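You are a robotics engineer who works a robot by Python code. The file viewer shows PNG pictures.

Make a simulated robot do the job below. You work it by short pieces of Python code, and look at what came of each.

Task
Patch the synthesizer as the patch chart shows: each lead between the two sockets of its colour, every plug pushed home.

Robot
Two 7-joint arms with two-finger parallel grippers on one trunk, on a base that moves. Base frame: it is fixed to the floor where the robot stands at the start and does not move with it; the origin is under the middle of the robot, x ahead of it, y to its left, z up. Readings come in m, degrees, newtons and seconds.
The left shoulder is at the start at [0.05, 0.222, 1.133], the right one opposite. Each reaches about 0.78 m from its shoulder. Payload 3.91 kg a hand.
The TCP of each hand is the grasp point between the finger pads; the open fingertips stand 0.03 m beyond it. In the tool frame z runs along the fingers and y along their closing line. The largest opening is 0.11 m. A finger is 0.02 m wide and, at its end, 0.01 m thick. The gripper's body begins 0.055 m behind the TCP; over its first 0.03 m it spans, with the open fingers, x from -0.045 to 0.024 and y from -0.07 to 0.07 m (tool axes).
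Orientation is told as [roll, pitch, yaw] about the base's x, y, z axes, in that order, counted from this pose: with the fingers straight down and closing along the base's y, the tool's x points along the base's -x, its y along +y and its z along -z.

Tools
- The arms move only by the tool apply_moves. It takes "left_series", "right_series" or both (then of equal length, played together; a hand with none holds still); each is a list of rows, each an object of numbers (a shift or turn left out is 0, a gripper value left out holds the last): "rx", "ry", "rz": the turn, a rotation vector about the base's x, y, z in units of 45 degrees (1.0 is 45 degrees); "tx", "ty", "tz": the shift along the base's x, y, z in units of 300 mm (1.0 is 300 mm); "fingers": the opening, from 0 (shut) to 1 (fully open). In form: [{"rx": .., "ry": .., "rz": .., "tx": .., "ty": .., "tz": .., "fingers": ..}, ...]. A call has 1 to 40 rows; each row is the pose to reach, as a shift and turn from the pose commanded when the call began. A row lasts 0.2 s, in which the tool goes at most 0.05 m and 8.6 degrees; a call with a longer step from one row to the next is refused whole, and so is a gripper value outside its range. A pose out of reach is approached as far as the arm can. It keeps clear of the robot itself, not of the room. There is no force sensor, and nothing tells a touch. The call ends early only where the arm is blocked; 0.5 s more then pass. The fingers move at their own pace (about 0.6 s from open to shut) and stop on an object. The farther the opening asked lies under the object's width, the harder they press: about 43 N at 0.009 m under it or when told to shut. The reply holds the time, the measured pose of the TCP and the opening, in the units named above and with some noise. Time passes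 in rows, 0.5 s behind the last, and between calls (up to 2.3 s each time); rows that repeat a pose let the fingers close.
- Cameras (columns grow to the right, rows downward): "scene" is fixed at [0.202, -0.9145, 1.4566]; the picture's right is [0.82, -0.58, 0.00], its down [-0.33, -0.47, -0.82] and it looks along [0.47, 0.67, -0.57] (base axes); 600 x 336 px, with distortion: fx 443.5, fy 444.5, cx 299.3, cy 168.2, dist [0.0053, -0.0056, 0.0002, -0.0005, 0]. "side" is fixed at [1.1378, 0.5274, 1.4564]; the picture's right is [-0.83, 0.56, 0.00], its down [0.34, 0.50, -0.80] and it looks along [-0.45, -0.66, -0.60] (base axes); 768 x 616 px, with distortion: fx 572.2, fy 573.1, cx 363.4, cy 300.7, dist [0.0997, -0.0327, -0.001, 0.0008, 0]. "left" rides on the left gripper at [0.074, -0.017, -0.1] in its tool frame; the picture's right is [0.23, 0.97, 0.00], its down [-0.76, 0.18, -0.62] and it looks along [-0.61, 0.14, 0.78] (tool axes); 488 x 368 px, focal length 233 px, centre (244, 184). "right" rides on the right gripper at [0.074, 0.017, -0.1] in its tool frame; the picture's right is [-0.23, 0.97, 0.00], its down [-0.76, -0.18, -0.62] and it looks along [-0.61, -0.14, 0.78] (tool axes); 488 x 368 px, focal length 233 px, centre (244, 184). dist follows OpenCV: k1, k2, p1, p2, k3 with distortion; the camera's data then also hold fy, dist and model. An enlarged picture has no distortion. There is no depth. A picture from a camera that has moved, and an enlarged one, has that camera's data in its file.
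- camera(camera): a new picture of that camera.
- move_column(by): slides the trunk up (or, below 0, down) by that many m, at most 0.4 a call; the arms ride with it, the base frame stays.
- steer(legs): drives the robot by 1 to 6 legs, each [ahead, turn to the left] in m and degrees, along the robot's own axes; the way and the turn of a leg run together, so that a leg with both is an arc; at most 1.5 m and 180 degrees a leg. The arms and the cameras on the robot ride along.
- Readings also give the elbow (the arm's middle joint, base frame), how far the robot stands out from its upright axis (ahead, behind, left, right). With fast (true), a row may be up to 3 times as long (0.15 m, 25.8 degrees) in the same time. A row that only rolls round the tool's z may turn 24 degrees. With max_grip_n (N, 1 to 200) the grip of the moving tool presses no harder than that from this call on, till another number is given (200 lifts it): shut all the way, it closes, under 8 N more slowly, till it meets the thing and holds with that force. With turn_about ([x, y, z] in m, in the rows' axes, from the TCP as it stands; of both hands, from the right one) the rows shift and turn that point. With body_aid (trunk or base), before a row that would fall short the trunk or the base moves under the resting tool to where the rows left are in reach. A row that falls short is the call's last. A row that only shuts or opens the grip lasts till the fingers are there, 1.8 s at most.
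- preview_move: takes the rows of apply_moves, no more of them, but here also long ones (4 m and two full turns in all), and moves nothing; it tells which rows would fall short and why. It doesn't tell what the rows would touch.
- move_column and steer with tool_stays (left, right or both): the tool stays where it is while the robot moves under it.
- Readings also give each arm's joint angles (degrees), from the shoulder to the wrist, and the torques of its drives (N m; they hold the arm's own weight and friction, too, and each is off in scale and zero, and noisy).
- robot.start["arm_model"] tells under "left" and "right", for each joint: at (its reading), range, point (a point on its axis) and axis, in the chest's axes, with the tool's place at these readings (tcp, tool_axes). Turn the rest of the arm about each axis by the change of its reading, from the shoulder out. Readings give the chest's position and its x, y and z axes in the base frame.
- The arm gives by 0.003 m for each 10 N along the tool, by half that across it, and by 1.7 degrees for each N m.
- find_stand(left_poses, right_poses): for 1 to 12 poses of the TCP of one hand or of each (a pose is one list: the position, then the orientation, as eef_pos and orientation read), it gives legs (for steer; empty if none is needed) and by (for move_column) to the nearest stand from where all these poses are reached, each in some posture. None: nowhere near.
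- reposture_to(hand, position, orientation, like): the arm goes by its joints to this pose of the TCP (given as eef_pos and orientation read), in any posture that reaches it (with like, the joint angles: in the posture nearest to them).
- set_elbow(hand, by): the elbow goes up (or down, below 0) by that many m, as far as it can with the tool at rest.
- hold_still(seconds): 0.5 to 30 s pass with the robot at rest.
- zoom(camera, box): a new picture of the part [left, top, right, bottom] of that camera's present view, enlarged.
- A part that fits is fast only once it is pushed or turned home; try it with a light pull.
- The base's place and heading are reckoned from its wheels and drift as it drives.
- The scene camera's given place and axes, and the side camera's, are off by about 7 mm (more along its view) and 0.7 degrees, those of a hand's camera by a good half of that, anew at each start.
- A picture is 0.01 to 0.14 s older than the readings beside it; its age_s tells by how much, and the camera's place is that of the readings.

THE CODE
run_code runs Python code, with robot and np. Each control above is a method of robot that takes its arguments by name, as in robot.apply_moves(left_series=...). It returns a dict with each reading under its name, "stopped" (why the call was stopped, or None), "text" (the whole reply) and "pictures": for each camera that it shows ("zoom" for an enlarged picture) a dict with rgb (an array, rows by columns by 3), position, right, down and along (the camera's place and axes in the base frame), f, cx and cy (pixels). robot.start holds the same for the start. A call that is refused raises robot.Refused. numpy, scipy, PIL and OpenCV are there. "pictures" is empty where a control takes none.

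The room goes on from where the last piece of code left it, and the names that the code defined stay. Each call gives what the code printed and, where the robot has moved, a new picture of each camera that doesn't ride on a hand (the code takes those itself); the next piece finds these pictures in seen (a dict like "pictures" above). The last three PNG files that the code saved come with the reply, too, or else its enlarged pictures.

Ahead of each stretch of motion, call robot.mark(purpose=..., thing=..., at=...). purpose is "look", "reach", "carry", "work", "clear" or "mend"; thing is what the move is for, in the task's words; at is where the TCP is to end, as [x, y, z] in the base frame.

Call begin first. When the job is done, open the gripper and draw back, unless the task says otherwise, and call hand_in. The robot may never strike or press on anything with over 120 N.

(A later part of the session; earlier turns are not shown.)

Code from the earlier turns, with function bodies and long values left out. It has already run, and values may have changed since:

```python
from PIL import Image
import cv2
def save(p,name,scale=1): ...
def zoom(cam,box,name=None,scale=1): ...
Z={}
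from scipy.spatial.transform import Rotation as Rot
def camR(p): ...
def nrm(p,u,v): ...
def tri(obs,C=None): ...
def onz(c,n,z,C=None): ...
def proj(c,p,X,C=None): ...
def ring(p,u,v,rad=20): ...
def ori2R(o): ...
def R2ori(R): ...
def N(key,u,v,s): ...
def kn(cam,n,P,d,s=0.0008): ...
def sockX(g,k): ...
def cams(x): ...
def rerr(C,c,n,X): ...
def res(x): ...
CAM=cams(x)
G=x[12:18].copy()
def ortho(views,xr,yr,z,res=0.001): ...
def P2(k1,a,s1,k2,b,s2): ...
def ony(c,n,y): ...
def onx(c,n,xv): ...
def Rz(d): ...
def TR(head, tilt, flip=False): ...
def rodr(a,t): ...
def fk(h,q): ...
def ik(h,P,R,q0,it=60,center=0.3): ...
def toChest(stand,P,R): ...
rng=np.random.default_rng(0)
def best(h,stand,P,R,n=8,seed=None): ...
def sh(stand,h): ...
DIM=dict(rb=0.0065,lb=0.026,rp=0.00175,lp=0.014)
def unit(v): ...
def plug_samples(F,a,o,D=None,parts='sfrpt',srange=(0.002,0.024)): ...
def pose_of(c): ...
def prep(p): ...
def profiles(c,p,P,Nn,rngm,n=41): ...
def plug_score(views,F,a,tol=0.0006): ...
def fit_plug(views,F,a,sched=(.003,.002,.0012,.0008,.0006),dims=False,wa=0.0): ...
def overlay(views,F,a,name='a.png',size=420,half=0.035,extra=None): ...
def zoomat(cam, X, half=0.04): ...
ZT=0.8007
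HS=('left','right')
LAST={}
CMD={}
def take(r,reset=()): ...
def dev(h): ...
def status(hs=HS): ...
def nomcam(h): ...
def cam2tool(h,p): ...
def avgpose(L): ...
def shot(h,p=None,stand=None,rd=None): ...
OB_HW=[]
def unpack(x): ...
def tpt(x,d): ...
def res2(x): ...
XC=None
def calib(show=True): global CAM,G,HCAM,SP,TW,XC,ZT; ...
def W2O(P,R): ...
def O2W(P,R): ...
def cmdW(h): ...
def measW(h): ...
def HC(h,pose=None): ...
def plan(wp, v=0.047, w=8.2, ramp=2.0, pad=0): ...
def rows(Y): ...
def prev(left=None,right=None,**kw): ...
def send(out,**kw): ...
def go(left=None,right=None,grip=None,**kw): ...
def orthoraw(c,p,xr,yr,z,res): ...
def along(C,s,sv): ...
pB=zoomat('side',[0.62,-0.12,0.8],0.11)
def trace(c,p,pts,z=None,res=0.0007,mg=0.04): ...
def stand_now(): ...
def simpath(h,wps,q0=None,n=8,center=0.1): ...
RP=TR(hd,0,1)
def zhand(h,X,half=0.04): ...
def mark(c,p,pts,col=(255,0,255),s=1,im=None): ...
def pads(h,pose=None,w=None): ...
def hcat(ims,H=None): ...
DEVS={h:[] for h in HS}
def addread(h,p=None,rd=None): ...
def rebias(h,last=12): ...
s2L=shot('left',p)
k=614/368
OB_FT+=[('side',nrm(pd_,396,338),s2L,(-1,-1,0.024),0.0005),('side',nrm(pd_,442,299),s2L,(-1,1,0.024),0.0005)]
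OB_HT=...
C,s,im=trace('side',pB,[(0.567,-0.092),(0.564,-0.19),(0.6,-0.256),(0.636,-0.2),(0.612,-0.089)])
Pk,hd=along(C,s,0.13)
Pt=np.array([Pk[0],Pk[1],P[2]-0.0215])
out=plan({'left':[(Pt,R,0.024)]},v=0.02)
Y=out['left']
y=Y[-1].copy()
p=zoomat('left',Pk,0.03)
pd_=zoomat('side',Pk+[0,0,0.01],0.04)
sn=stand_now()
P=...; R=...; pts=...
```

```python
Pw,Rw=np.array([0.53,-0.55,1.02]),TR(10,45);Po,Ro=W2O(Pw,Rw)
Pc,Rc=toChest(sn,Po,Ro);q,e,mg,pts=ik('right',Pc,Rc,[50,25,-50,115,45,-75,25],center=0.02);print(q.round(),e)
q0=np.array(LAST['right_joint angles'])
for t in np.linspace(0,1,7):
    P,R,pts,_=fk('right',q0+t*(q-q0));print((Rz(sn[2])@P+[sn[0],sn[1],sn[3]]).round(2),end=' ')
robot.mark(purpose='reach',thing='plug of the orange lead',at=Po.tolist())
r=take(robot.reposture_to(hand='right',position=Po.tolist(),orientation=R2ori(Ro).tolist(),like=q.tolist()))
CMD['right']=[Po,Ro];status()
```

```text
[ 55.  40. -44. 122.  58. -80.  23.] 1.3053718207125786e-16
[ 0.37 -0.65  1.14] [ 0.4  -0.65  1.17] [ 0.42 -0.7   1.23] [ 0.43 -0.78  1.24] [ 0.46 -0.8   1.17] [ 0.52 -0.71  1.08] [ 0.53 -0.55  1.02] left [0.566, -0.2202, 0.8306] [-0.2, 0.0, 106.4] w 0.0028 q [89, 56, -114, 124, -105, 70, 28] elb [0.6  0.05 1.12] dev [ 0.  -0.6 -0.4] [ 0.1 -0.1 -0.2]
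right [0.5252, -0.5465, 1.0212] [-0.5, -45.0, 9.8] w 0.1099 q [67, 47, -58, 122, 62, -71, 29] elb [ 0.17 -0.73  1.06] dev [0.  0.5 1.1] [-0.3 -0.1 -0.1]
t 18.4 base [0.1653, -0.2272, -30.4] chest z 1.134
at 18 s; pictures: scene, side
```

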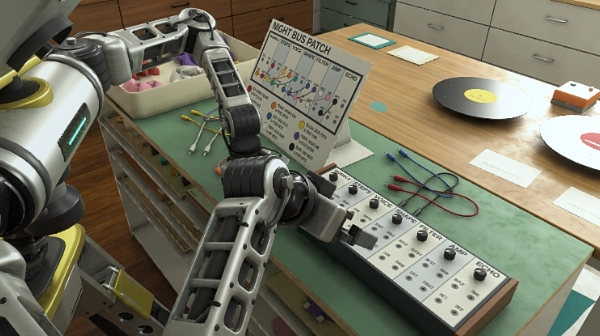

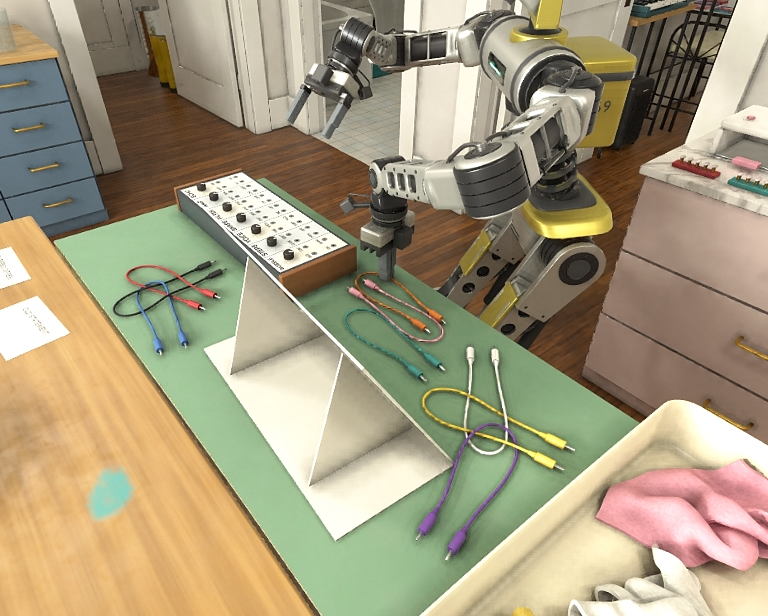

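```python
def tipP(X,R): return np.array(X,float)-0.028*R[:,2]
Ra=TR(-73,10,1);Rb=TR(-70,22,1);Rc_=TR(-68,25,1)
wp=[(tipP([0.58,-0.2,1.0],Ra),Ra,0),(tipP([0.60,-0.22,1.16],Rb),Rb,0),(tipP([0.625,-0.3,1.19],Rc_),Rc_,0),(tipP([0.65,-0.39,1.18],Rc_),Rc_,0)]
simpath('left',[(a,b) for a,b,c in wp])
robot.mark(purpose='carry',thing='orange lead',at=wp[-1][0].tolist())
r=go(left=wp,v=0.035,ramp=4);status()
```

```text
[ 0.579 -0.195  1.028] [104, 72, -87, 132, -78, 90, 18] margin 11 err 0.0 elbow [0.56 0.12 1.16]
   [ 0.596 -0.21   1.186] [123, 66, -79, 116, -64, 98, 18] margin 13 err 0.0 elbow [0.56 0.11 1.21]
   [ 0.621 -0.289  1.215] [126, 51, -85, 103, -67, 92, 20] margin 18 err 0.0 elbow [0.58 0.04 1.25]
   [ 0.646 -0.379  1.205] [123, 35, -89, 88, -71, 86, 19] margin 24 err 0.0 elbow [ 0.59 -0.03  1.27]
left [0.642, -0.3772, 1.204] [0.2, 24.7, 111.6] w 0.0026 q [122, 35, -89, 88, -71, 86, 19] elb [ 0.59 -0.04  1.27] dev [-0.1 -0.2 -1.4] [ 0.2  0.3 -0. ]
right [0.5257, -0.5467, 1.0209] [-0.5, -45.1, 9.8] w 0.1099 q [67, 47, -58, 122, 62, -70, 29] elb [ 0.17 -0.73  1.06] dev [0.5 0.3 0.8] [-0.3 -0.2 -0.1]
t 22.8 base [0.1653, -0.2272, -30.4] chest z 1.1341
at 23 s; pictures: scene, side
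```

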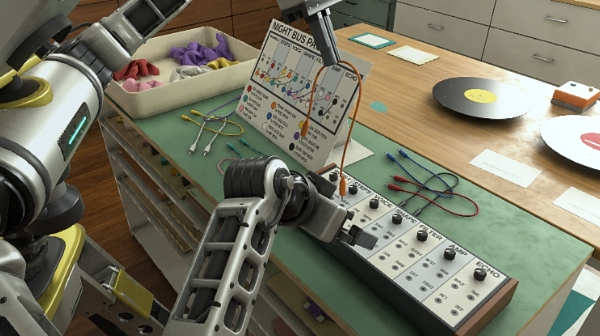

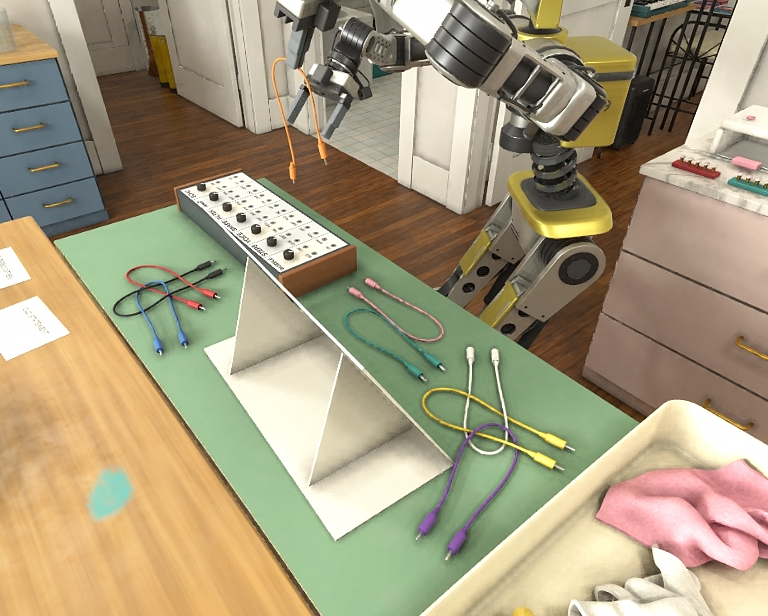

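```python
def full_n(cam,u,v):
    b=robot.start['pictures'][cam];K=np.array([[b['f'],0,b['cx']],[0,b['fy'],b['cy']],[0,0,1]])
    n=cv2.undistortPoints(np.array([[[u,v]]],float),K,b['dist'])[0,0];return np.r_[n,1]
def seed(sc,sd):
    X,e=tri([('scene',full_n('scene',*sc)),('side',full_n('side',*sd))]);return X
def search(views,F,a,dp=0.003,da=0.2,n=150,top=4):
    a=unit(a);c=[]
    for i in range(n):
        a2=unit(a+rng.normal(0,da,3)*(i>0));F2=F-0.012*a+rng.normal(0,dp,3)*(i>0)+0.012*a2
        c.append((plug_score(views,F2,a2,0.0018),F2,a2))
    c.sort(key=lambda t:-t[0]);o=[]
    for sc,F2,a2 in c[:top]:
        F2,a2=fit_plug(views,F2,a2);o.append((plug_score(views,F2,a2),F2,a2))
    o.sort(key=lambda t:-t[0]);return o[0][1],o[0][2],o[0][0]
def getviews(X,cams_=('side','scene'),kw=None):
    V=[]
    for c in cams_:
        p=zoomat(c,X,0.035);V.append((c if c in CAM else HC(c),p,kw or {}))
    return V
def tiltstr(a): return 'tilt x %.1f y %.1f'%tuple(np.degrees(np.arctan2(a[:2],-a[2])))
XA=seed((343,186),(293,172));XB_=seed((305,128),(323,151));print(XA,XB_)
VA=getviews(XA);FA,aA,sc=search(VA,XA+[0,0,-.012],[0,0,-1]);print(FA.round(4),tiltstr(aA),sc)
VB=getviews(XB_);FB,aB,sc=search(VB,XB_+[0,0,-.012],[0,0,-1]);print(FB.round(4),tiltstr(aB),sc)
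Image.fromarray(np.hstack([overlay(VA,FA,aA,None,300),overlay(VB,FB,aB,None,300)])).save('a.png')
pr=robot.camera(camera='right')['pictures']['right'];addread('right',pr)
allS=np.array([sockX(G,(i,j)) for i in(0,1) for j in range(14)])
Image.fromarray(mark(HC('right'),pr,np.r_[allS,[FA,FB]],s=.6)).resize((976,736),Image.LANCZOS).save('b.png')
```

```text
[ 0.64426589 -0.44270413  0.96392557] [ 0.63240827 -0.34001765  1.04006289]
[ 0.6366 -0.4373  0.948 ] tilt x -11.4 y 14.9 13.808096868119069
[ 0.6378 -0.3493  1.0265] tilt x -8.3 y -12.3 21.373226154329522
at 33 s; pictures: a.png, b.png
```

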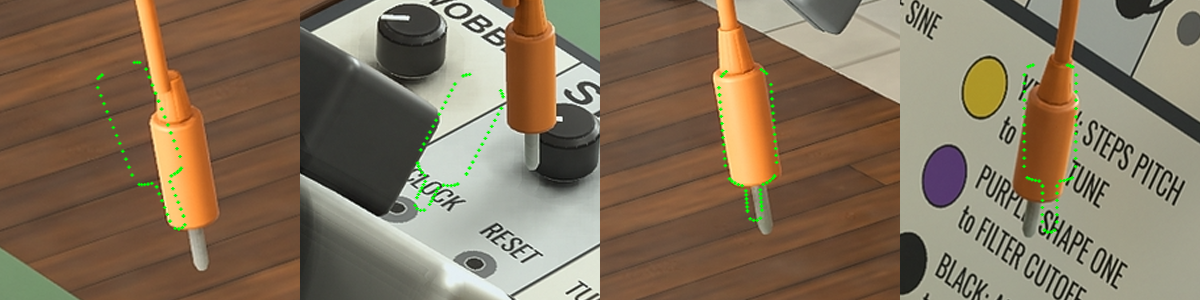

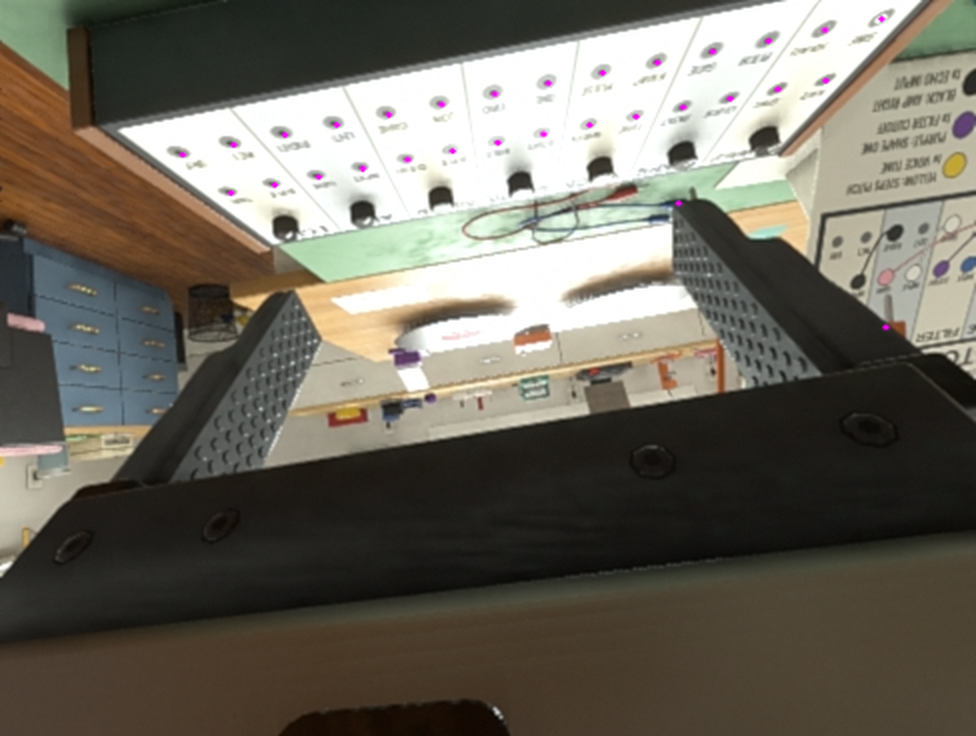

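```python
ims=[]
for i in range(4):
    r=robot.zoom(camera='side',box=[235,110,363,212]);p=r['pictures']['zoom'];ims.append(p['rgb'][:,200:620]);print(r['text'],p['age_s'])
Image.fromarray(hcat(ims,440)).save('a.png')
```

```text
6.04 times; it has an f, cx and cy of its own 0.019
6.04 times; it has an f, cx and cy of its own 0.024
6.04 times; it has an f, cx and cy of its own 0.029
6.04 times; it has an f, cx and cy of its own 0.017
at 37 s; pictures: a.png
```

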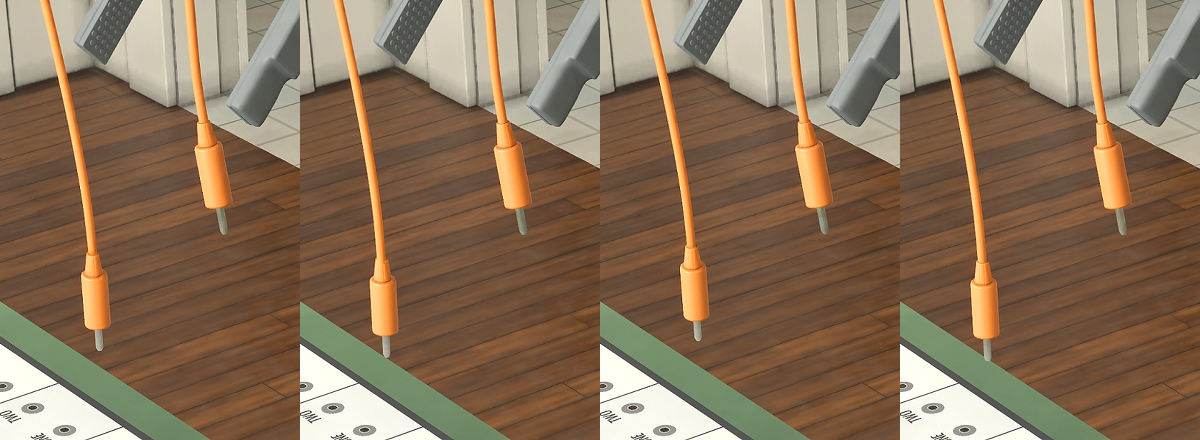

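```python
HUE={'orange':(13,7,130,60),'red':(178,7,120,40),'yellow':(25,6,120,70),'teal':(87,7,110,40),'blue':(108,7,110,40),'purple':(138,10,90,40),'pink':(172,10,50,90)}
def cmask(p,col):
    hsv=cv2.cvtColor(cv2.GaussianBlur(np.asarray(p['rgb'],np.uint8),(0,0),1),cv2.COLOR_RGB2HSV).astype(int);h,s_,v=hsv[...,0],hsv[...,1],hsv[...,2]
    if col=='black': return (v<75)&(s_<70)
    if col=='white': return (v>150)&(s_<50)
    h0,dh,s0,v0=HUE[col];m=(np.abs((h-h0+90)%180-90)<=dh)&(s_>s0)&(v>v0)
    if col=='pink': m&=s_<140
    if col=='orange': m=(np.abs((h-h0+90)%180-90)<=dh)&(s_>110)&(v>np.percentile(v[m],50)*0+ (175 if p['position'][1]>0.4 else 70))
    return m
def blob(c,p,X,col):
    o,R=pose_of(c);sc=p['f']/((X-o)@R[:,2]);k=int(0.008*sc)|1
    m=cv2.morphologyEx(cmask(p,col).astype(np.uint8),cv2.MORPH_CLOSE,np.ones((3,3)));m=cv2.morphologyEx(m,cv2.MORPH_OPEN,cv2.getStructuringElement(cv2.MORPH_ELLIPSE,(k,k)))
    n,lab,stt,cen=cv2.connectedComponentsWithStats(m);u=proj(c,p,X);cand=[(np.linalg.norm(cen[i]-u),i) for i in range(1,n) if 120e-6<stt[i,4]/sc**2<520e-6]
    if not cand: return None
    i=min(cand)[1];return nrm(p,*(cen[i]+.5))
def track(X,col,n=4,cams_=('side','scene')):
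    L={c:[] for c in cams_};V=None
    for i in range(n):
        V=getviews(X,cams_)
        for c,v in zip(cams_,V):
            b=blob(v[0],v[1],X,col)
            if b is not None:L[c].append(b)
    obs=[(v[0],np.mean(L[c],0)) for c,v in zip(cams_,V) if L[c]]
    Xn,e=tri(obs) if len(obs)>1 else (X,9)
    sd=[np.round(np.std(L[c],0)[:2]*np.linalg.norm(Xn-pose_of(v[0])[0])*1000,1).tolist() if L[c] else None for c,v in zip(cams_,V)]
    print('track',Xn.round(4),'miss',round(e*1000,1),'sd mm',sd,[len(L[c]) for c in cams_]);return Xn,V
XA,VA=track(XA,'orange',4)
def sock_obs(h,ks,half=0.09,add=True,sg=0.00025,s_=None):
    X=np.mean([sockX(G,k) for k in ks],0);p=zoomat(h,X,half);c=HC(h);got=[]
    g=cv2.GaussianBlur(p['rgb'].astype('f').mean(2),(0,0),0.7)
    for k in ks:
        n=ring_fit(c,p,sockX(G,k),g)
        if n is not None: got.append((k,n))
    return p,got
def ring_fit(c,p,X,g=None,rng_=0.004):
    # centre of a socket's ring, found on the rectified panel; returns a ray
    if g is None: g=p['rgb'].astype('f').mean(2)
    res=0.0002;n=int((0.0085+rng_)/res);ax=np.arange(-n,n+1)*res;Gx,Gy=np.meshgrid(ax,ax,indexing='ij')
    uv=proj(c,p,X+np.stack([Gx,Gy,0*Gx],-1))-.5;H,Wd=g.shape;cu=uv[n,n]
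    if not(8<cu[0]<Wd-8 and 8<cu[1]<H-8):return None
    im=cv2.remap(g.astype('f'),uv[...,0].astype('f'),uv[...,1].astype('f'),cv2.INTER_LINEAR,borderMode=cv2.BORDER_REPLICATE)
    m=int(0.008/res);a2=np.arange(-m,m+1)*res;rr=np.hypot(*np.meshgrid(a2,a2));t=np.clip((rr-0.006)/0.0005,-1,1).astype('f');msk=((rr>0.004)&(rr<0.008)).astype('f')
    sc=np.nan_to_num(cv2.matchTemplate(im,t,cv2.TM_CCOEFF_NORMED,mask=msk));i,j=np.unravel_index(sc.argmax(),sc.shape)
    if sc[i,j]<0.8 or min(i,j)==0 or max(i,j)==sc.shape[0]-1:return None
    di=(sc[i-1,j]-sc[i+1,j])/(2*(sc[i-1,j]-2*sc[i,j]+sc[i+1,j]));dj=(sc[i,j-1]-sc[i,j+1])/(2*(sc[i,j-1]-2*sc[i,j]+sc[i,j+1]))
    Y=X+np.array([i+di+m-n,j+dj+m-n,0])*res;return nrm(p,*proj(c,p,Y))
sR=shot('right',pr);cnt=0
for ks in([(i,j) for i in(0,1) for j in range(0,5)],[(i,j) for i in(0,1) for j in range(5,10)],[(i,j) for i in(0,1) for j in range(10,14)]):
    p,got=sock_obs('right',ks,0.07);addread('right',p) if 0 else None
    for k,n in got: OB_HW.append((sR,n,k,0.0003));cnt+=1
print(cnt);calib()
XA,VA=track(XA,'orange',4)
```

```text
track [ 0.6627 -0.4229  0.9594] miss 0.7 sd mm [[3.5, 1.6], [3.3, 1.8]] [4, 4]
28
rms 0.46 max 3.2 G [ 0.6397 -0.3046  0.8605  0.0708  0.0304  0.0459] ZT 0.8009 sdz 0.0005 pad [-0.15  0.86]
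handcams [-0.2 -3.5 -4.5  5.3 -1.3  1.6 -9.6 -0.1  3.9 -3.  -0.4  1.4] sd [0.4 0.4 0.5 1.9 1.9 1.7 0.4 0.4 0.5 2.1 2.5 1.7]
stands [ 0.7 -7.1 -0.1  7.7] sd [1.  1.4 0.3 2.3]
last shots [ 0.1 -0.1  0.2 -0.   0.1  0.1  0.2  0.6  0.1  0.7  0.1  0.1]
track [ 0.6584 -0.4238  0.9599] miss 0.1 sd mm [[0.0, 0.0], [0.0, 0.0]] [4, 4]
at 44 s; pictures: 096_zoom.png, 097_zoom.png, 098_zoom.png
```

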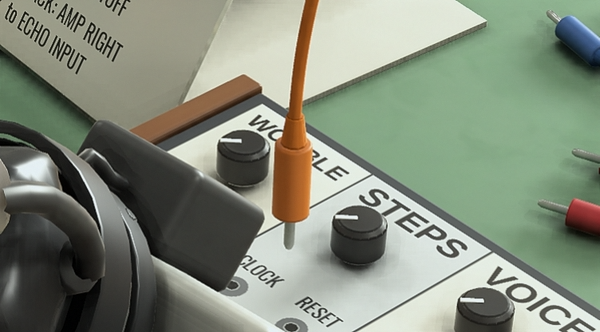

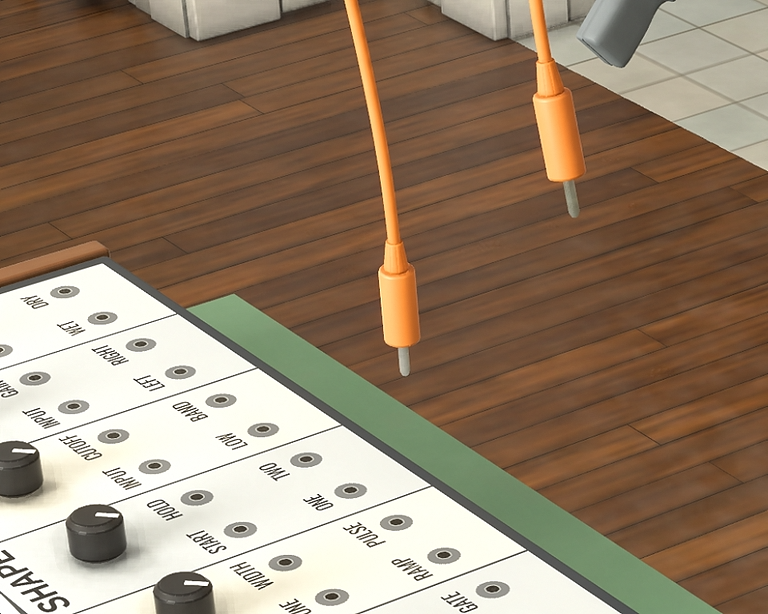

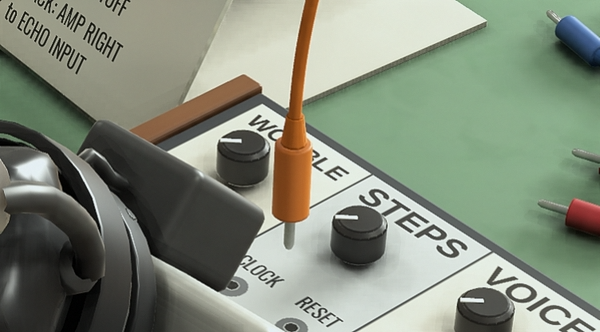

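```python
FA,aA,sc=search(VA,XA+[0,0,-.012],[0,0,-1],dp=0.0015,da=0.12,n=60);print(FA.round(4),tiltstr(aA),sc)
def grasp_pose(F,a,head,e=0.0,up=0.005,th=45):
    y0=np.array([-np.sin(np.radians(head)),np.cos(np.radians(head)),0]);y=unit(y0-(y0@a)*a);fwd=np.cross(y,-a)
    t=np.radians(th);z=np.sin(t)*fwd+np.cos(t)*a;x=np.cross(y,z)
    L=F-up*a-e*fwd
    return L-0.03*z-0.0097*x,np.array([x,y,z]).T,fwd
Fm=FA+[0.002,0,0];am=unit(aA+[0.012,0,0])
Pg,Rg,fwd=grasp_pose(Fm,am,10,e=-0.001)
robot.mark(purpose='reach',thing='first plug of the orange lead',at=Pg.tolist())
r=go(right=[(Pg-0.06*fwd+[0,-0.004,0.015],Rg,0.04),(Pg,Rg,0.036)],v=0.04);status(['right'])
V=getviews(Fm-0.012*am,('side','scene','right'));addread('right',V[2][1])
F2,a2,sc=search(V[:2],Fm,am,dp=0.003,da=0.05,n=80);print(F2.round(4),tiltstr(a2),sc)
overlay(V,F2,a2,'a.png',size=400,extra=pads('right'))
```

```text
[ 0.658  -0.4244  0.9466] tilt x -1.3 y -2.7 30.0
right [0.644, -0.4224, 0.9804] [-3.5, -43.7, 11.9] w 0.0355 q [71, 14, -71, 98, 44, -73, 37] elb [ 0.31 -0.63  1.04] dev [0.7 0.6 0.4] [ 0.   0.2 -0.1]
t 45.6 base [0.1653, -0.2272, -30.4] chest z 1.1316
[ 0.6609 -0.4239  0.9473] tilt x -1.1 y -3.7 18.865277025116875
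at 48 s; pictures: scene, side, a.png
```

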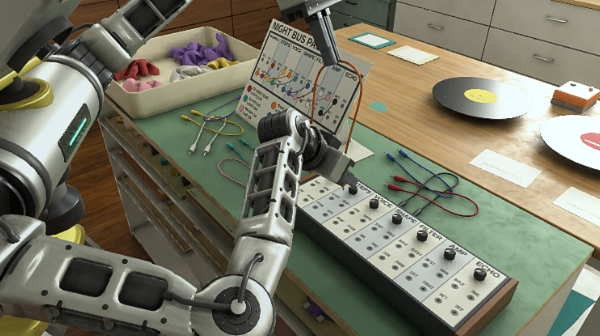

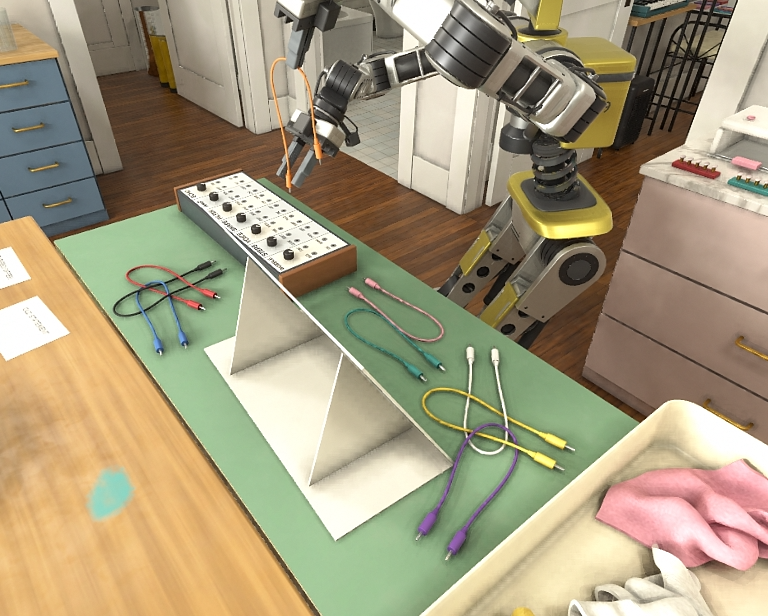

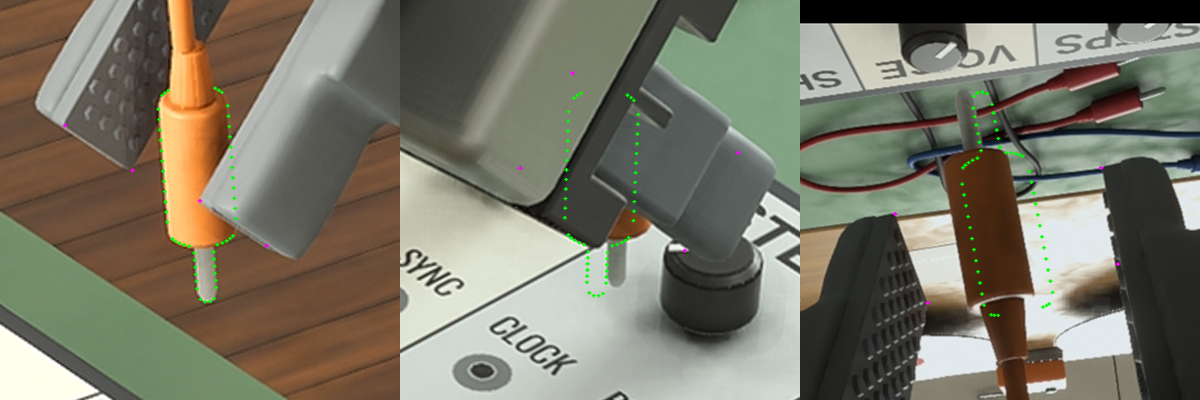

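```python
def shut(h,w=0.0,**kw):
    y=np.zeros((1,7));y[0,6]=w/0.11;return send({h:y},**kw)
shut('right');status(['right'])
def inhand(F0,a0,h='right',cams_=('side','right'),name='a.png',extra=None,n=80,dp=0.002):
    V=getviews(F0-0.003*a0,cams_);addread(h,V[list(cams_).index(h)][1])
    V=[(c,p,dict(parts='sfpt',srange=(0.001,0.02)) if not isinstance(c,str) else dict(parts='sfpt',srange=(0.0008,0.006))) for c,p,_ in V]
    F,a,sc=search(V,F0,a0,dp=dp,da=0.04,n=n);P,R=cmdW(h)
    Ft,at=(F-P)@R,a@R;print('plug',F.round(4),tiltstr(a),'score %.1f'%sc,'in tool',(Ft*1000).round(1),at.round(3))
    if name: overlay(V,F,a,name,size=380,half=0.028,extra=extra)
    return F,a,Ft,at,V
F,a,Ft,at,V=inhand(Fm,am,cams_=('side','right','scene'))
print('nominal in tool',((Fm-Pg)@Rg*1000).round(1))
```

```text
right [0.6439, -0.4226, 0.9803] [-3.5, -43.6, 11.9] w 0.0103 q [71, 14, -71, 98, 44, -73, 37] elb [ 0.31 -0.63  1.04] dev [0.6 0.4 0.3] [ 0.   0.3 -0.1]
t 51.1 base [0.1653, -0.2272, -30.4] chest z 1.1316
plug [ 0.6629 -0.4237  0.9458] tilt x 2.9 y 4.9 score 22.3 in tool [12.3  0.2 35.5] [0.64  0.12  0.759]
nominal in tool [13.9 -0.  32.8]
at 51 s; pictures: scene, side, a.png
```

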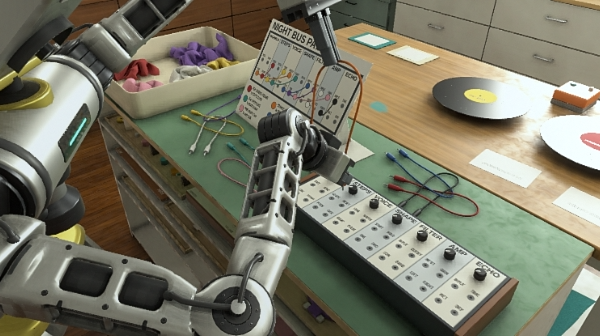

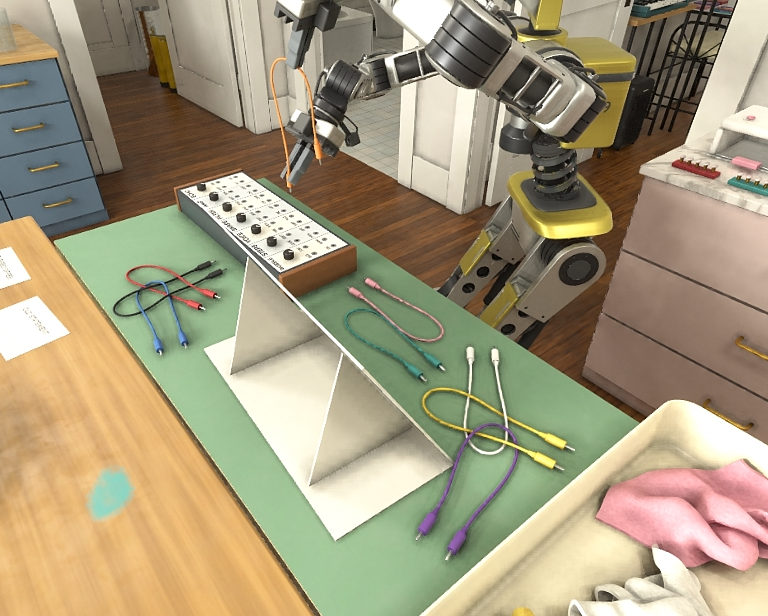

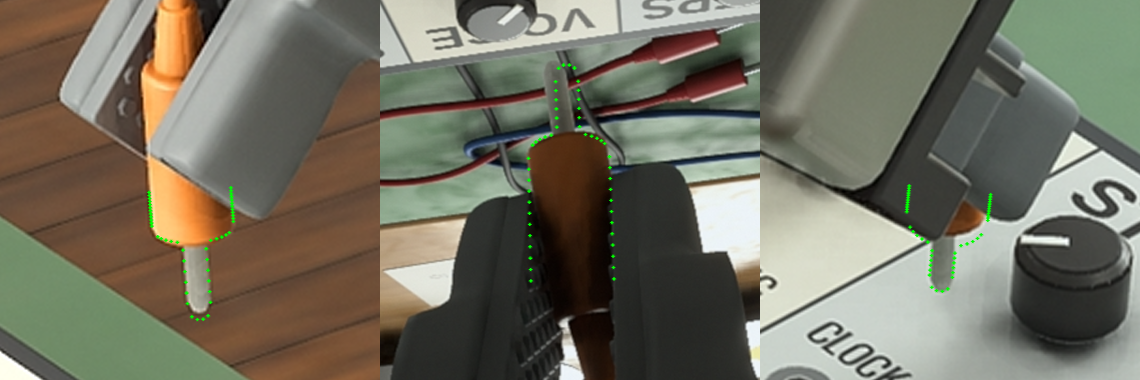

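```python
def plug_samples(F,a,o,D=None,parts='sfrptc',srange=(0.0015,0.024)):
    D=D or DIM;rb,lb,rp,lp=D['rb'],D['lb'],D['rp'],D['lp']
    w=o-F;wa=w@a;wp=w-wa*a;d=np.linalg.norm(wp);e1=wp/d;e2=np.cross(a,e1)
    P=[];Nn=[];K=[]
    def side(r,ss,k):
        r=r*np.ones(len(ss));c=r/d;s=np.sqrt(1-c*c)
        for sg in(1,-1):
            n=c[:,None]*e1+sg*s[:,None]*e2;P.append(F+ss[:,None]*a+r[:,None]*n);Nn.append(n);K.append([k]*len(ss))
    def rim(C,r,sg,phs,out,k):
        ph=np.radians(phs);n=sg*np.cos(ph)[:,None]*e1+np.sin(ph)[:,None]*e2;X=C+r*n;m=np.cross(np.cross(a,n),X-o);m/=np.linalg.norm(m,axis=1)[:,None];m*=out*np.sign(m@a)[:,None]
        P.append(X);Nn.append(m);K.append([k]*len(ph))
    if 's' in parts: side(rb,-np.linspace(*srange,12),0)
    if 'p' in parts:
        t0=0.002 if wa>0 else min(lp-0.004,max(0.002,rb*abs(wa)/d+0.001));side(rp,np.linspace(t0,lp-0.0025,6),1)
    if 'f' in parts: rim(F,rb-.0002,-1 if wa>0 else 1,[-65,-55,-45,-35,-25,25,35,45,55,65],1,2)
    if 'r' in parts: rim(F-(lb-.0002)*a,rb-.0004,1 if wa>-lb else -1,[-65,-55,-45,45,55,65],-1,3)
    if 'c' in parts: tt=np.linspace(0.004,0.009,4);side(0.004-0.145*tt,-lb-tt,5)
    if 't' in parts:
        C=F+(lp-rp)*a;v=unit(C-o);u=unit(a-(a@v)*v);s=np.cross(v,u);ph=np.radians([-45,-15,15,45]);n=np.cos(ph)[:,None]*u+np.sin(ph)[:,None]*s
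        P.append(C+rp*n);Nn.append(n);K.append([4]*4)
    return np.concatenate(P),np.concatenate(Nn),np.concatenate(K)
def boxes(w):
    B=[]
    for s in(1,-1):
        for y0,y1,x,z0,z1 in((0.0015,0.0115,0.0108,0.005,0.031),(0.0015,0.015,0.0125,-0.056,0.008)):
            ys=sorted([s*(w/2+y0),s*(w/2+y1)]);B.append(([-x,ys[0],z0],[x,ys[1],z1]))
    B+=[([-0.026,-0.06,-0.105],[0.026,0.06,-0.054]),([-0.046,-0.018,-0.1],[-0.02,0.018,-0.054]),([-0.04,-0.04,-0.23],[0.04,0.04,-0.1])]
    return np.array(B)
def visible(P,o,occ):
    vis=np.ones(len(P),bool)
    for Pt,Rt,w in occ:
        B=boxes(w);p=(P-Pt)@Rt;d=(o-Pt)@Rt-p;d=np.where(np.abs(d)<1e-9,1e-9,d)
        t0=(B[None,:,0]-p[:,None])/d[:,None];t1=(B[None,:,1]-p[:,None])/d[:,None]
        tn=np.minimum(t0,t1).max(2);tf=np.maximum(t0,t1).min(2);vis&=~((tf>np.maximum(tn,0))&(tn<1)).any(1)
    return vis
def occ_now(): return [(*cmdW(h),LAST[h+'_width']) for h in HS]
def plug_score(views,F,a,tol=0.0006,occ=None,prts=None):
    s=0;n=0;occ=occ or occ_now()
    for v in views:
        c,p=v[:2];kw=v[2] if len(v)>2 else {};o=pose_of(c)[0]
        P,Nn,K=plug_samples(F,a,o,**kw);ts,g=profiles(c,p,P,Nn,tol,7);m=visible(P,o,occ)
        g=g.max(1);s+=(30*g/(g+20)*m).sum();n+=m.sum()
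    return s/max(n,20)
def fit_plug(views,F,a,sched=(.002,.0012,.0008,.0006,.0005),prior=None):
    F=np.array(F,float);a=unit(a);occ=occ_now()
    for rg in sched:
        E=[]
        for v in views:
            c,p=v[:2];kw=v[2] if len(v)>2 else {};o=pose_of(c)[0]
            P,Nn,K=plug_samples(F,a,o,**kw);ts,g=profiles(c,p,P,Nn,rg)
            gw=g*np.exp(-0.5*(ts/(rg*0.8))**2);i=np.clip(gw.argmax(1),2,len(ts)-3);ar=np.arange(len(P))
            gm=np.stack([g[ar,i+k] for k in range(-2,3)],1);ww=gm**3+1e-9;t=(ww*np.stack([ts[i+k] for k in range(-2,3)],1)).sum(1)/ww.sum(1)
            E.append((o,kw,P+t[:,None]*Nn,Nn,np.clip(g[ar,i]/25,0.05,1)*visible(P,o,occ)))
        b1=unit(np.cross(a,[0.3,0.5,0.2]));b2=np.cross(a,b1)
        un=lambda x:(F+x[:3],unit(a+x[3]*50*b1+x[4]*50*b2))
        def rs(x):
            F2,a2=un(x);r=[((plug_samples(F2,a2,o,**kw)[0]-Q)*Nn).sum(1)*w for o,kw,Q,Nn,w in E]
            return np.r_[np.concatenate(r),prior(F2,a2) if prior else [0,0]]
        x=np.zeros(5);r0=rs(x);J=np.stack([(rs(x+1e-6*np.eye(5)[k])-r0)/1e-6 for k in range(5)],1)
        for it in range(8):
            r=r0+J@x;w=1/(1+(r/(rg*0.25))**2);w[-2:]=1;x=-np.linalg.solve(J.T@(J*w[:,None])+1e-2*np.eye(5),J.T@(w*r0))
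        F,a=un(x)
    return F,a
def search(views,F,a,dp=0.003,da=0.2,n=150,top=4,plane=None):
    a=unit(a);c=[];occ=occ_now();prior=None
    if plane is not None: P0,y=plane;prior=lambda F,a:[(F-P0)@y*1.5,(a@y)*0.15]
    for i in range(n):
        a2=unit(a+rng.normal(0,da,3)*(i>0));F2=F-0.008*a+rng.normal(0,dp,3)*(i>0)+0.008*a2
        if plane is not None: a2=unit(a2-(a2@y)*y);F2=F2-((F2-P0)@y)*y
        c.append((plug_score(views,F2,a2,0.0012,occ),F2,a2))
    c.sort(key=lambda t:-t[0]);o=[]
    for sc,F2,a2 in c[:top]:
        F2,a2=fit_plug(views,F2,a2,prior=prior);o.append((plug_score(views,F2,a2,0.0004),F2,a2))
    o.sort(key=lambda t:-t[0]);return o[0][1],o[0][2],o[0][0]
def overlay(views,F,a,name='a.png',size=420,half=0.035,extra=None,C=None):
    T=[];occ=occ_now();C=F-0.006*a if C is None else C
    for v in views:
        c,p=v[:2];kw=v[2] if len(v)>2 else {};o=pose_of(c)[0]
        uv=proj(c,p,C);k=size/(2*half*p['f']/((C-o)@pose_of(c)[1][:,2]));fl=1 if isinstance(c,str) else -1;k*=fl
        M=np.array([[k,0,size/2-k*(uv[0]-.5)-.5],[0,k,size/2-k*(uv[1]-.5)-.5]])
        im=cv2.warpAffine(np.asarray(p['rgb'],np.uint8),M,(size,size),flags=cv2.INTER_CUBIC)
        P,_,_=plug_samples(F,a,o,**kw);P=P[visible(P,o,occ)]
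        for q in (proj(c,p,P)-uv)*k+size/2-.5: cv2.circle(im,(int(q[0]*8),int(q[1]*8)),8,(0,255,0),-1,cv2.LINE_AA,3)
        if extra is not None:
            for q in (proj(c,p,np.atleast_2d(extra))-uv)*k+size/2-.5: cv2.circle(im,(int(q[0]*8),int(q[1]*8)),10,(255,0,255),-1,cv2.LINE_AA,3)
        T.append(im)
    out=np.hstack(T)
    if name: Image.fromarray(out).save(name)
    return out
def inhand(F0,a0,h='right',cams_=('side','right'),name='a.png',extra=None,n=200,dp=0.003,da=0.06):
    V=getviews(F0-0.003*a0,cams_);addread(h,V[list(cams_).index(h)][1]);P,R=cmdW(h)
    F,a,sc=search(V,F0,a0,dp=dp,da=da,n=n,plane=(P,R[:,1]))
    Ft,at=(F-P)@R,a@R;print('plug',F.round(4),tiltstr(a),'score %.1f'%sc,'in tool',(Ft*1000).round(1),'ay %.3f pitch %.1f'%(at[1],np.degrees(np.arctan2(at[0],at[2]))))
    if name: overlay(V,F,a,name,size=360,half=0.03,extra=extra)
    return F,a,Ft,at,V
F,a,Ft,at,V=inhand(Fm,am,cams_=('side','right'))
F,a,Ft,at,V=inhand(Fm,am,cams_=('side','right','scene'))
```

```text
plug [ 0.6627 -0.4241  0.9457] tilt x -0.4 y -2.7 score 21.9 in tool [12.6 -0.1 35.4] ay 0.001 pitch 44.7
plug [ 0.6627 -0.4241  0.9458] tilt x -0.4 y -2.7 score 21.1 in tool [12.6 -0.1 35.4] ay 0.001 pitch 44.7
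at 51 s; pictures: a.png
```

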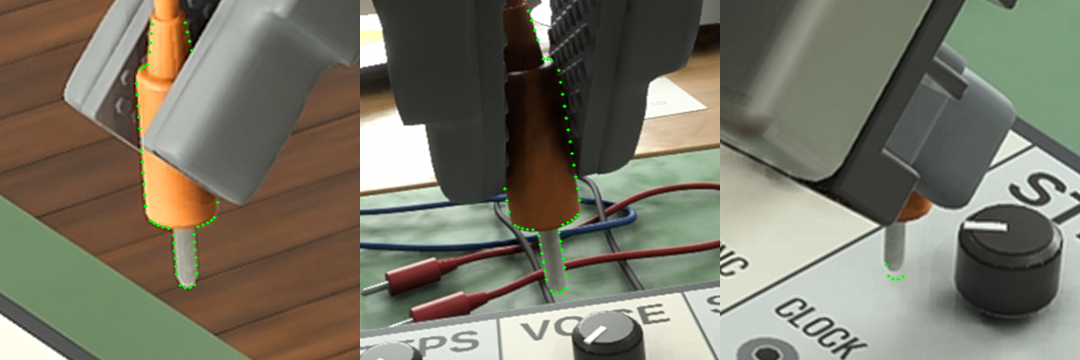

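```python
def insert_pose(Ft,at,k,head,gap=0.003):
    at=unit([at[0],0,at[2]]);yt=np.array([0,1.,0]);y=np.array([-np.sin(np.radians(head)),np.cos(np.radians(head)),0]);d=np.array([0,0,-1.])
    R=np.array([d,y,np.cross(d,y)]).T@np.array([at,yt,np.cross(at,yt)])
    return sockX(G,k)+[0,0,0.014+gap]-R@Ft,R
K1=(1,5);Pi,Ri=insert_pose(Ft,at,K1,10)
P0,_=cmdW('right');Pl,Rl=cmdW('left');dl=np.array([0.015,-0.02,-0.088])
robot.mark(purpose='carry',thing='orange plug to VOICE WIDTH',at=Pi.tolist())
r=go(right=[(Pi+[0,0,0.025],Ri,None),(Pi,Ri,None)],left=[(Pl+dl*[1,1,0.7],Rl,None),(Pl+dl,Rl,None)],v=0.025,ramp=3);status()
def local_fix(h,p,ks):
    # shift of the hand that puts the seen sockets on their places
    o,R=HC(h);A=[];b=[];used=[]
    for k in ks:
        X=sockX(G,k);n=ring_fit((o,R),p,X,rng_=0.003)
        if n is None: continue
        Y=onz((o,R),n,X[2]);b.append((X-Y)[:2]);used.append(k)
    return np.array(b),used
def over(k,Ft,at,cams_=('side','right','scene'),name='a.png'):
    P,R=cmdW('right');S=sockX(G,k)
    F,a,Ft,at,V=inhand(P+R@Ft,R@at,cams_=cams_,name=None,n=40,dp=0.001,da=0.02)
    tip=F+0.014*a;print('tip - socket mm',((tip-S)*1000).round(2))
    b,used=local_fix('right',V[1][1],[(i,j) for i in(0,1) for j in range(max(0,k[1]-1),min(14,k[1]+2))]);print('hand-cam socket offsets',used,(b*1000).round(1).tolist())
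    overlay(V,F,a,name,size=380,half=0.025,extra=[S,[tip[0],tip[1],S[2]]],C=F+0.004*a)
    return F,a,Ft,at,V,tip-S
F,a,Ft,at,V,err=over(K1,Ft,at)
```

```text
left [0.6581, -0.3992, 1.1161] [0.2, 24.7, 111.6] w 0.0026 q [114, 36, -94, 93, -78, 76, 21] elb [ 0.6  -0.04  1.24] dev [ 1.2 -2.1 -1.3] [ 0.2  0.3 -0. ]
right [0.6761, -0.4542, 0.9113] [-0.2, -44.9, 9.5] w 0.0103 q [65, 14, -73, 86, 43, -58, 31] elb [ 0.3  -0.63  1.01] dev [-0.2 -0.4 -0.3] [-0.1 -0.2 -0.2]
t 52.9 base [0.1653, -0.2272, -30.4] chest z 1.1339
plug [ 0.6956 -0.453   0.8779] tilt x 0.1 y 0.0 score 22.6 in tool [12.8  0.  34.7] ay 0.000 pitch 44.6
tip - socket mm [-0.58 -0.02  3.33]
hand-cam socket offsets [(1, 4), (1, 5), (1, 6)] [[1.9, 0.5], [2.0, -0.0], [1.9, -0.1]]
at 53 s; pictures: scene, side, a.png
```

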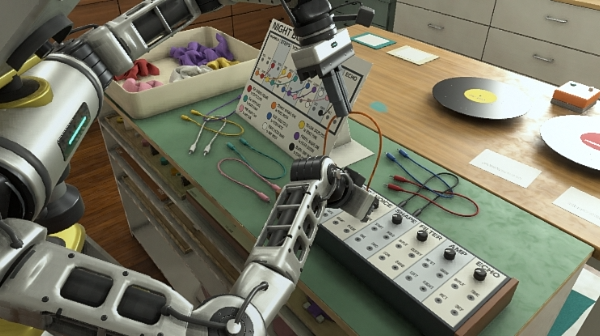

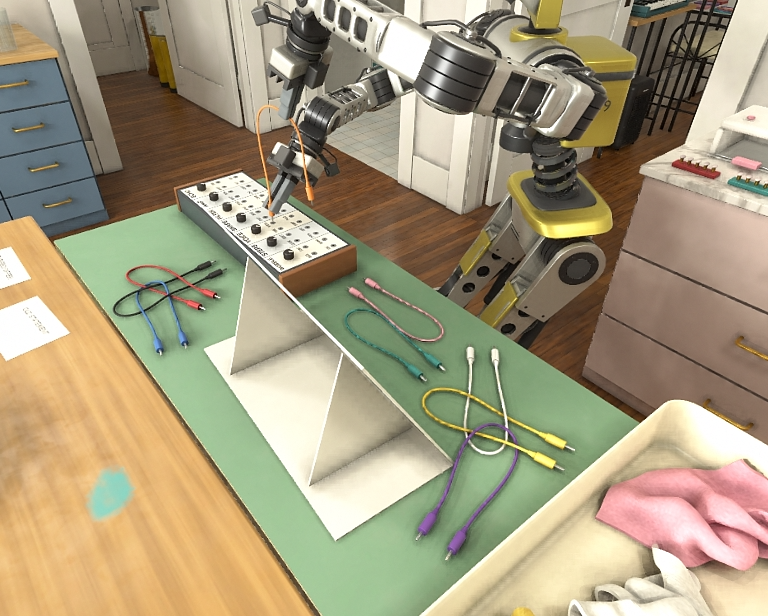

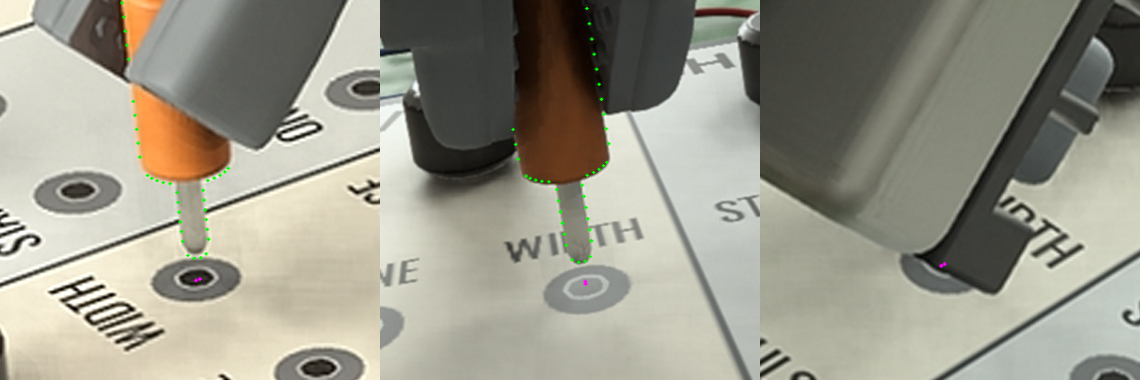

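```python
def press(err,over_=0.003,v=0.007,pad=1):
    P,R=cmdW('right');fw=unit(R[:,2]*[1,1,0]);c=np.array([-err[0],-err[1],0]);home=P+c+[0,0,-(err[2]+0.014)]
    wp=[(P+c+[0,0,-0.3*err[2]],R,None),(home+[0,0,0.003],R,None),(home+over_*(0.3*fw+[0,0,-1]),R,None)]
    r=go(right=wp,v=v,pad=pad,ramp=1.5);return home
def seat(k,Ft=None,name='a.png',cams_=('side','right')):
    S=sockX(G,k);V=getviews(S+[0,0,0.008],cams_)
    V=[((HC('right',measW('right')) if not isinstance(c,str) else c),p,dict(parts='sfrc')) for c,p,_ in V]
    overlay(V,S,np.array([0,0,-1.]),name,size=380,half=0.025,C=S+[0,0,0.012]);return V
def tq(h='right'): return np.array(LAST[h+'_joint torques'])
def force(t0,h='right'):
    sn=stand_now();P,R,pts,axs=fk(h,LAST[h+'_joint angles']);J=np.cross(axs,P+0.03*R[:,2]-pts)
    return (Rz(sn[2])@np.linalg.lstsq(J,tq(h)-t0,rcond=None)[0]).round(1)
t0=tq()
robot.mark(purpose='work',thing='orange plug in VOICE WIDTH',at=(Pi-[0,0,0.018]).tolist())
home=press(err+[0,0,0.0007]);status(['right']);print('force',force(t0))
V=seat(K1)
```

```text
right [0.6769, -0.455, 0.8944] [-0.1, -45.2, 9.6] w 0.0103 q [63, 14, -73, 85, 41, -56, 31] elb [ 0.3  -0.62  1.01] dev [-0.9 -1.3  3.9] [ 0.  -0.5 -0. ]
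t 54.7 base [0.1653, -0.2273, -30.4] chest z 1.1344
force [ 5.9  3.  -8.9]
at 55 s; pictures: scene, side, a.png
```

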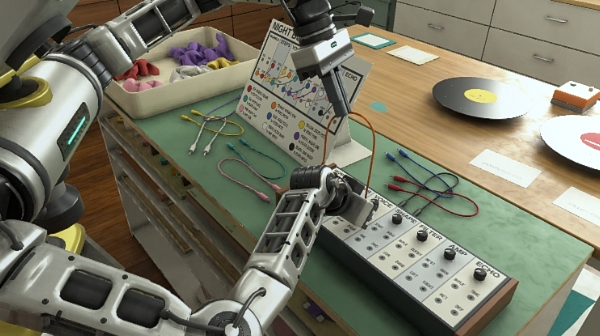

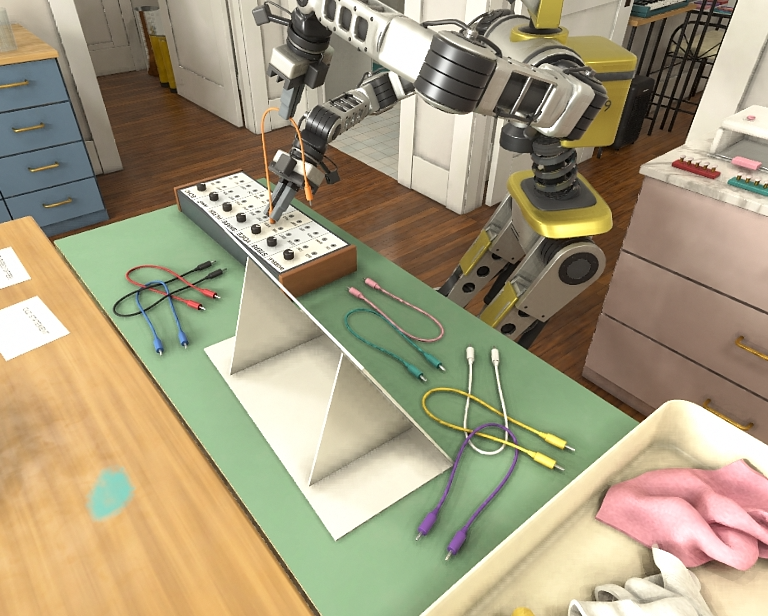

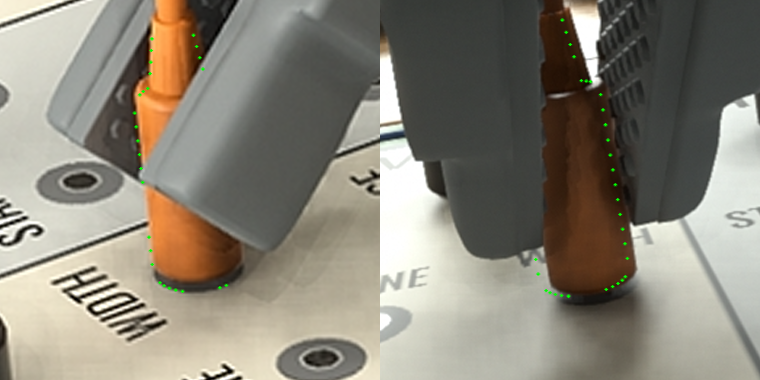

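```python
P,R=cmdW('right');fw=unit(R[:,2]*[1,1,0])
r=go(right=[(P+[0,0,-0.003],R,None)],v=0.004,ramp=1,pad=1);status(['right']);print('force',force(t0))
V=seat(K1)
```

```text
right [0.6762, -0.4542, 0.8944] [-0.2, -45.2, 9.5] w 0.0103 q [63, 14, -73, 84, 42, -56, 30] elb [ 0.3  -0.62  1.01] dev [-1.6 -0.5  6.9] [-0.1 -0.5 -0.2]
t 55.6 base [0.1653, -0.2272, -30.4] chest z 1.1345
force [ 6.5  2.4 -9.8]
at 56 s; pictures: scene, side, a.png
```

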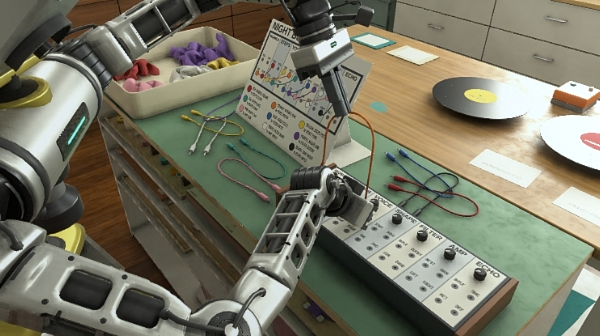

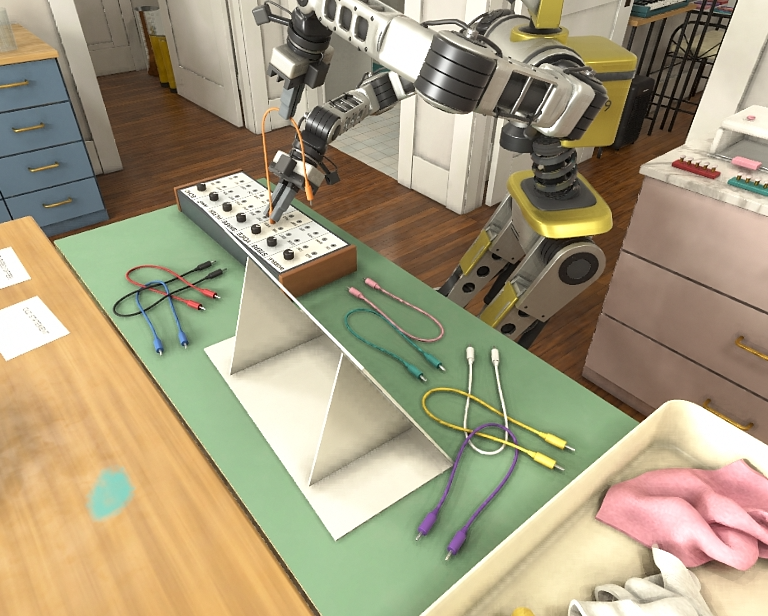

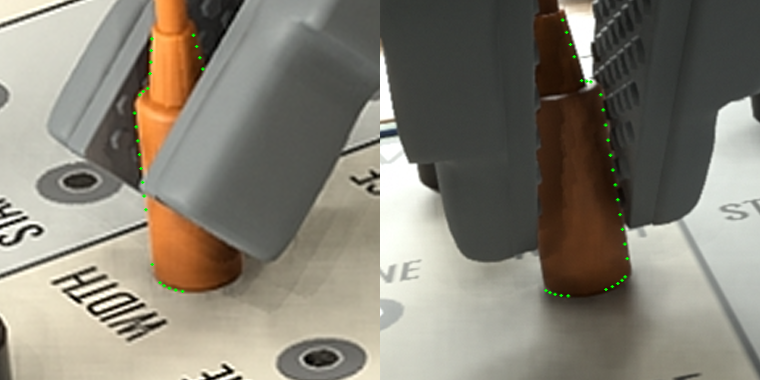

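```python
P,R=cmdW('right')
r=go(right=[(home+[0,0,0.0015],R,None)],v=0.006,ramp=1,pad=0);status(['right']);print('force',force(t0))
V=seat(K1)
XB_,VB=track(np.array([0.655,-0.365,0.95]),'orange',2,('side','left'))
pB_=zoomat('side',XB_,0.05);pL=zoomat('left',XB_,0.08);pS=zoomat('scene',XB_,0.05)
Image.fromarray(hcat([pB_['rgb'],pL['rgb'],pS['rgb']],300)).save('b.png')
```

```text
right [0.6764, -0.4541, 0.8945] [-0.2, -44.6, 9.5] w 0.0103 q [63, 14, -73, 85, 42, -56, 31] elb [ 0.3  -0.62  1.01] dev [-0.5 -0.3 -0.5] [-0.2  0.1 -0.2]
t 56.3 base [0.1654, -0.2272, -30.4] chest z 1.134
force [-1.7  2.6  1.6]
track [ 0.655 -0.365  0.95 ] miss 9000 sd mm [[0.0, 0.1], None] [2, 0]
at 56 s; pictures: scene, side, a.png, b.png
```

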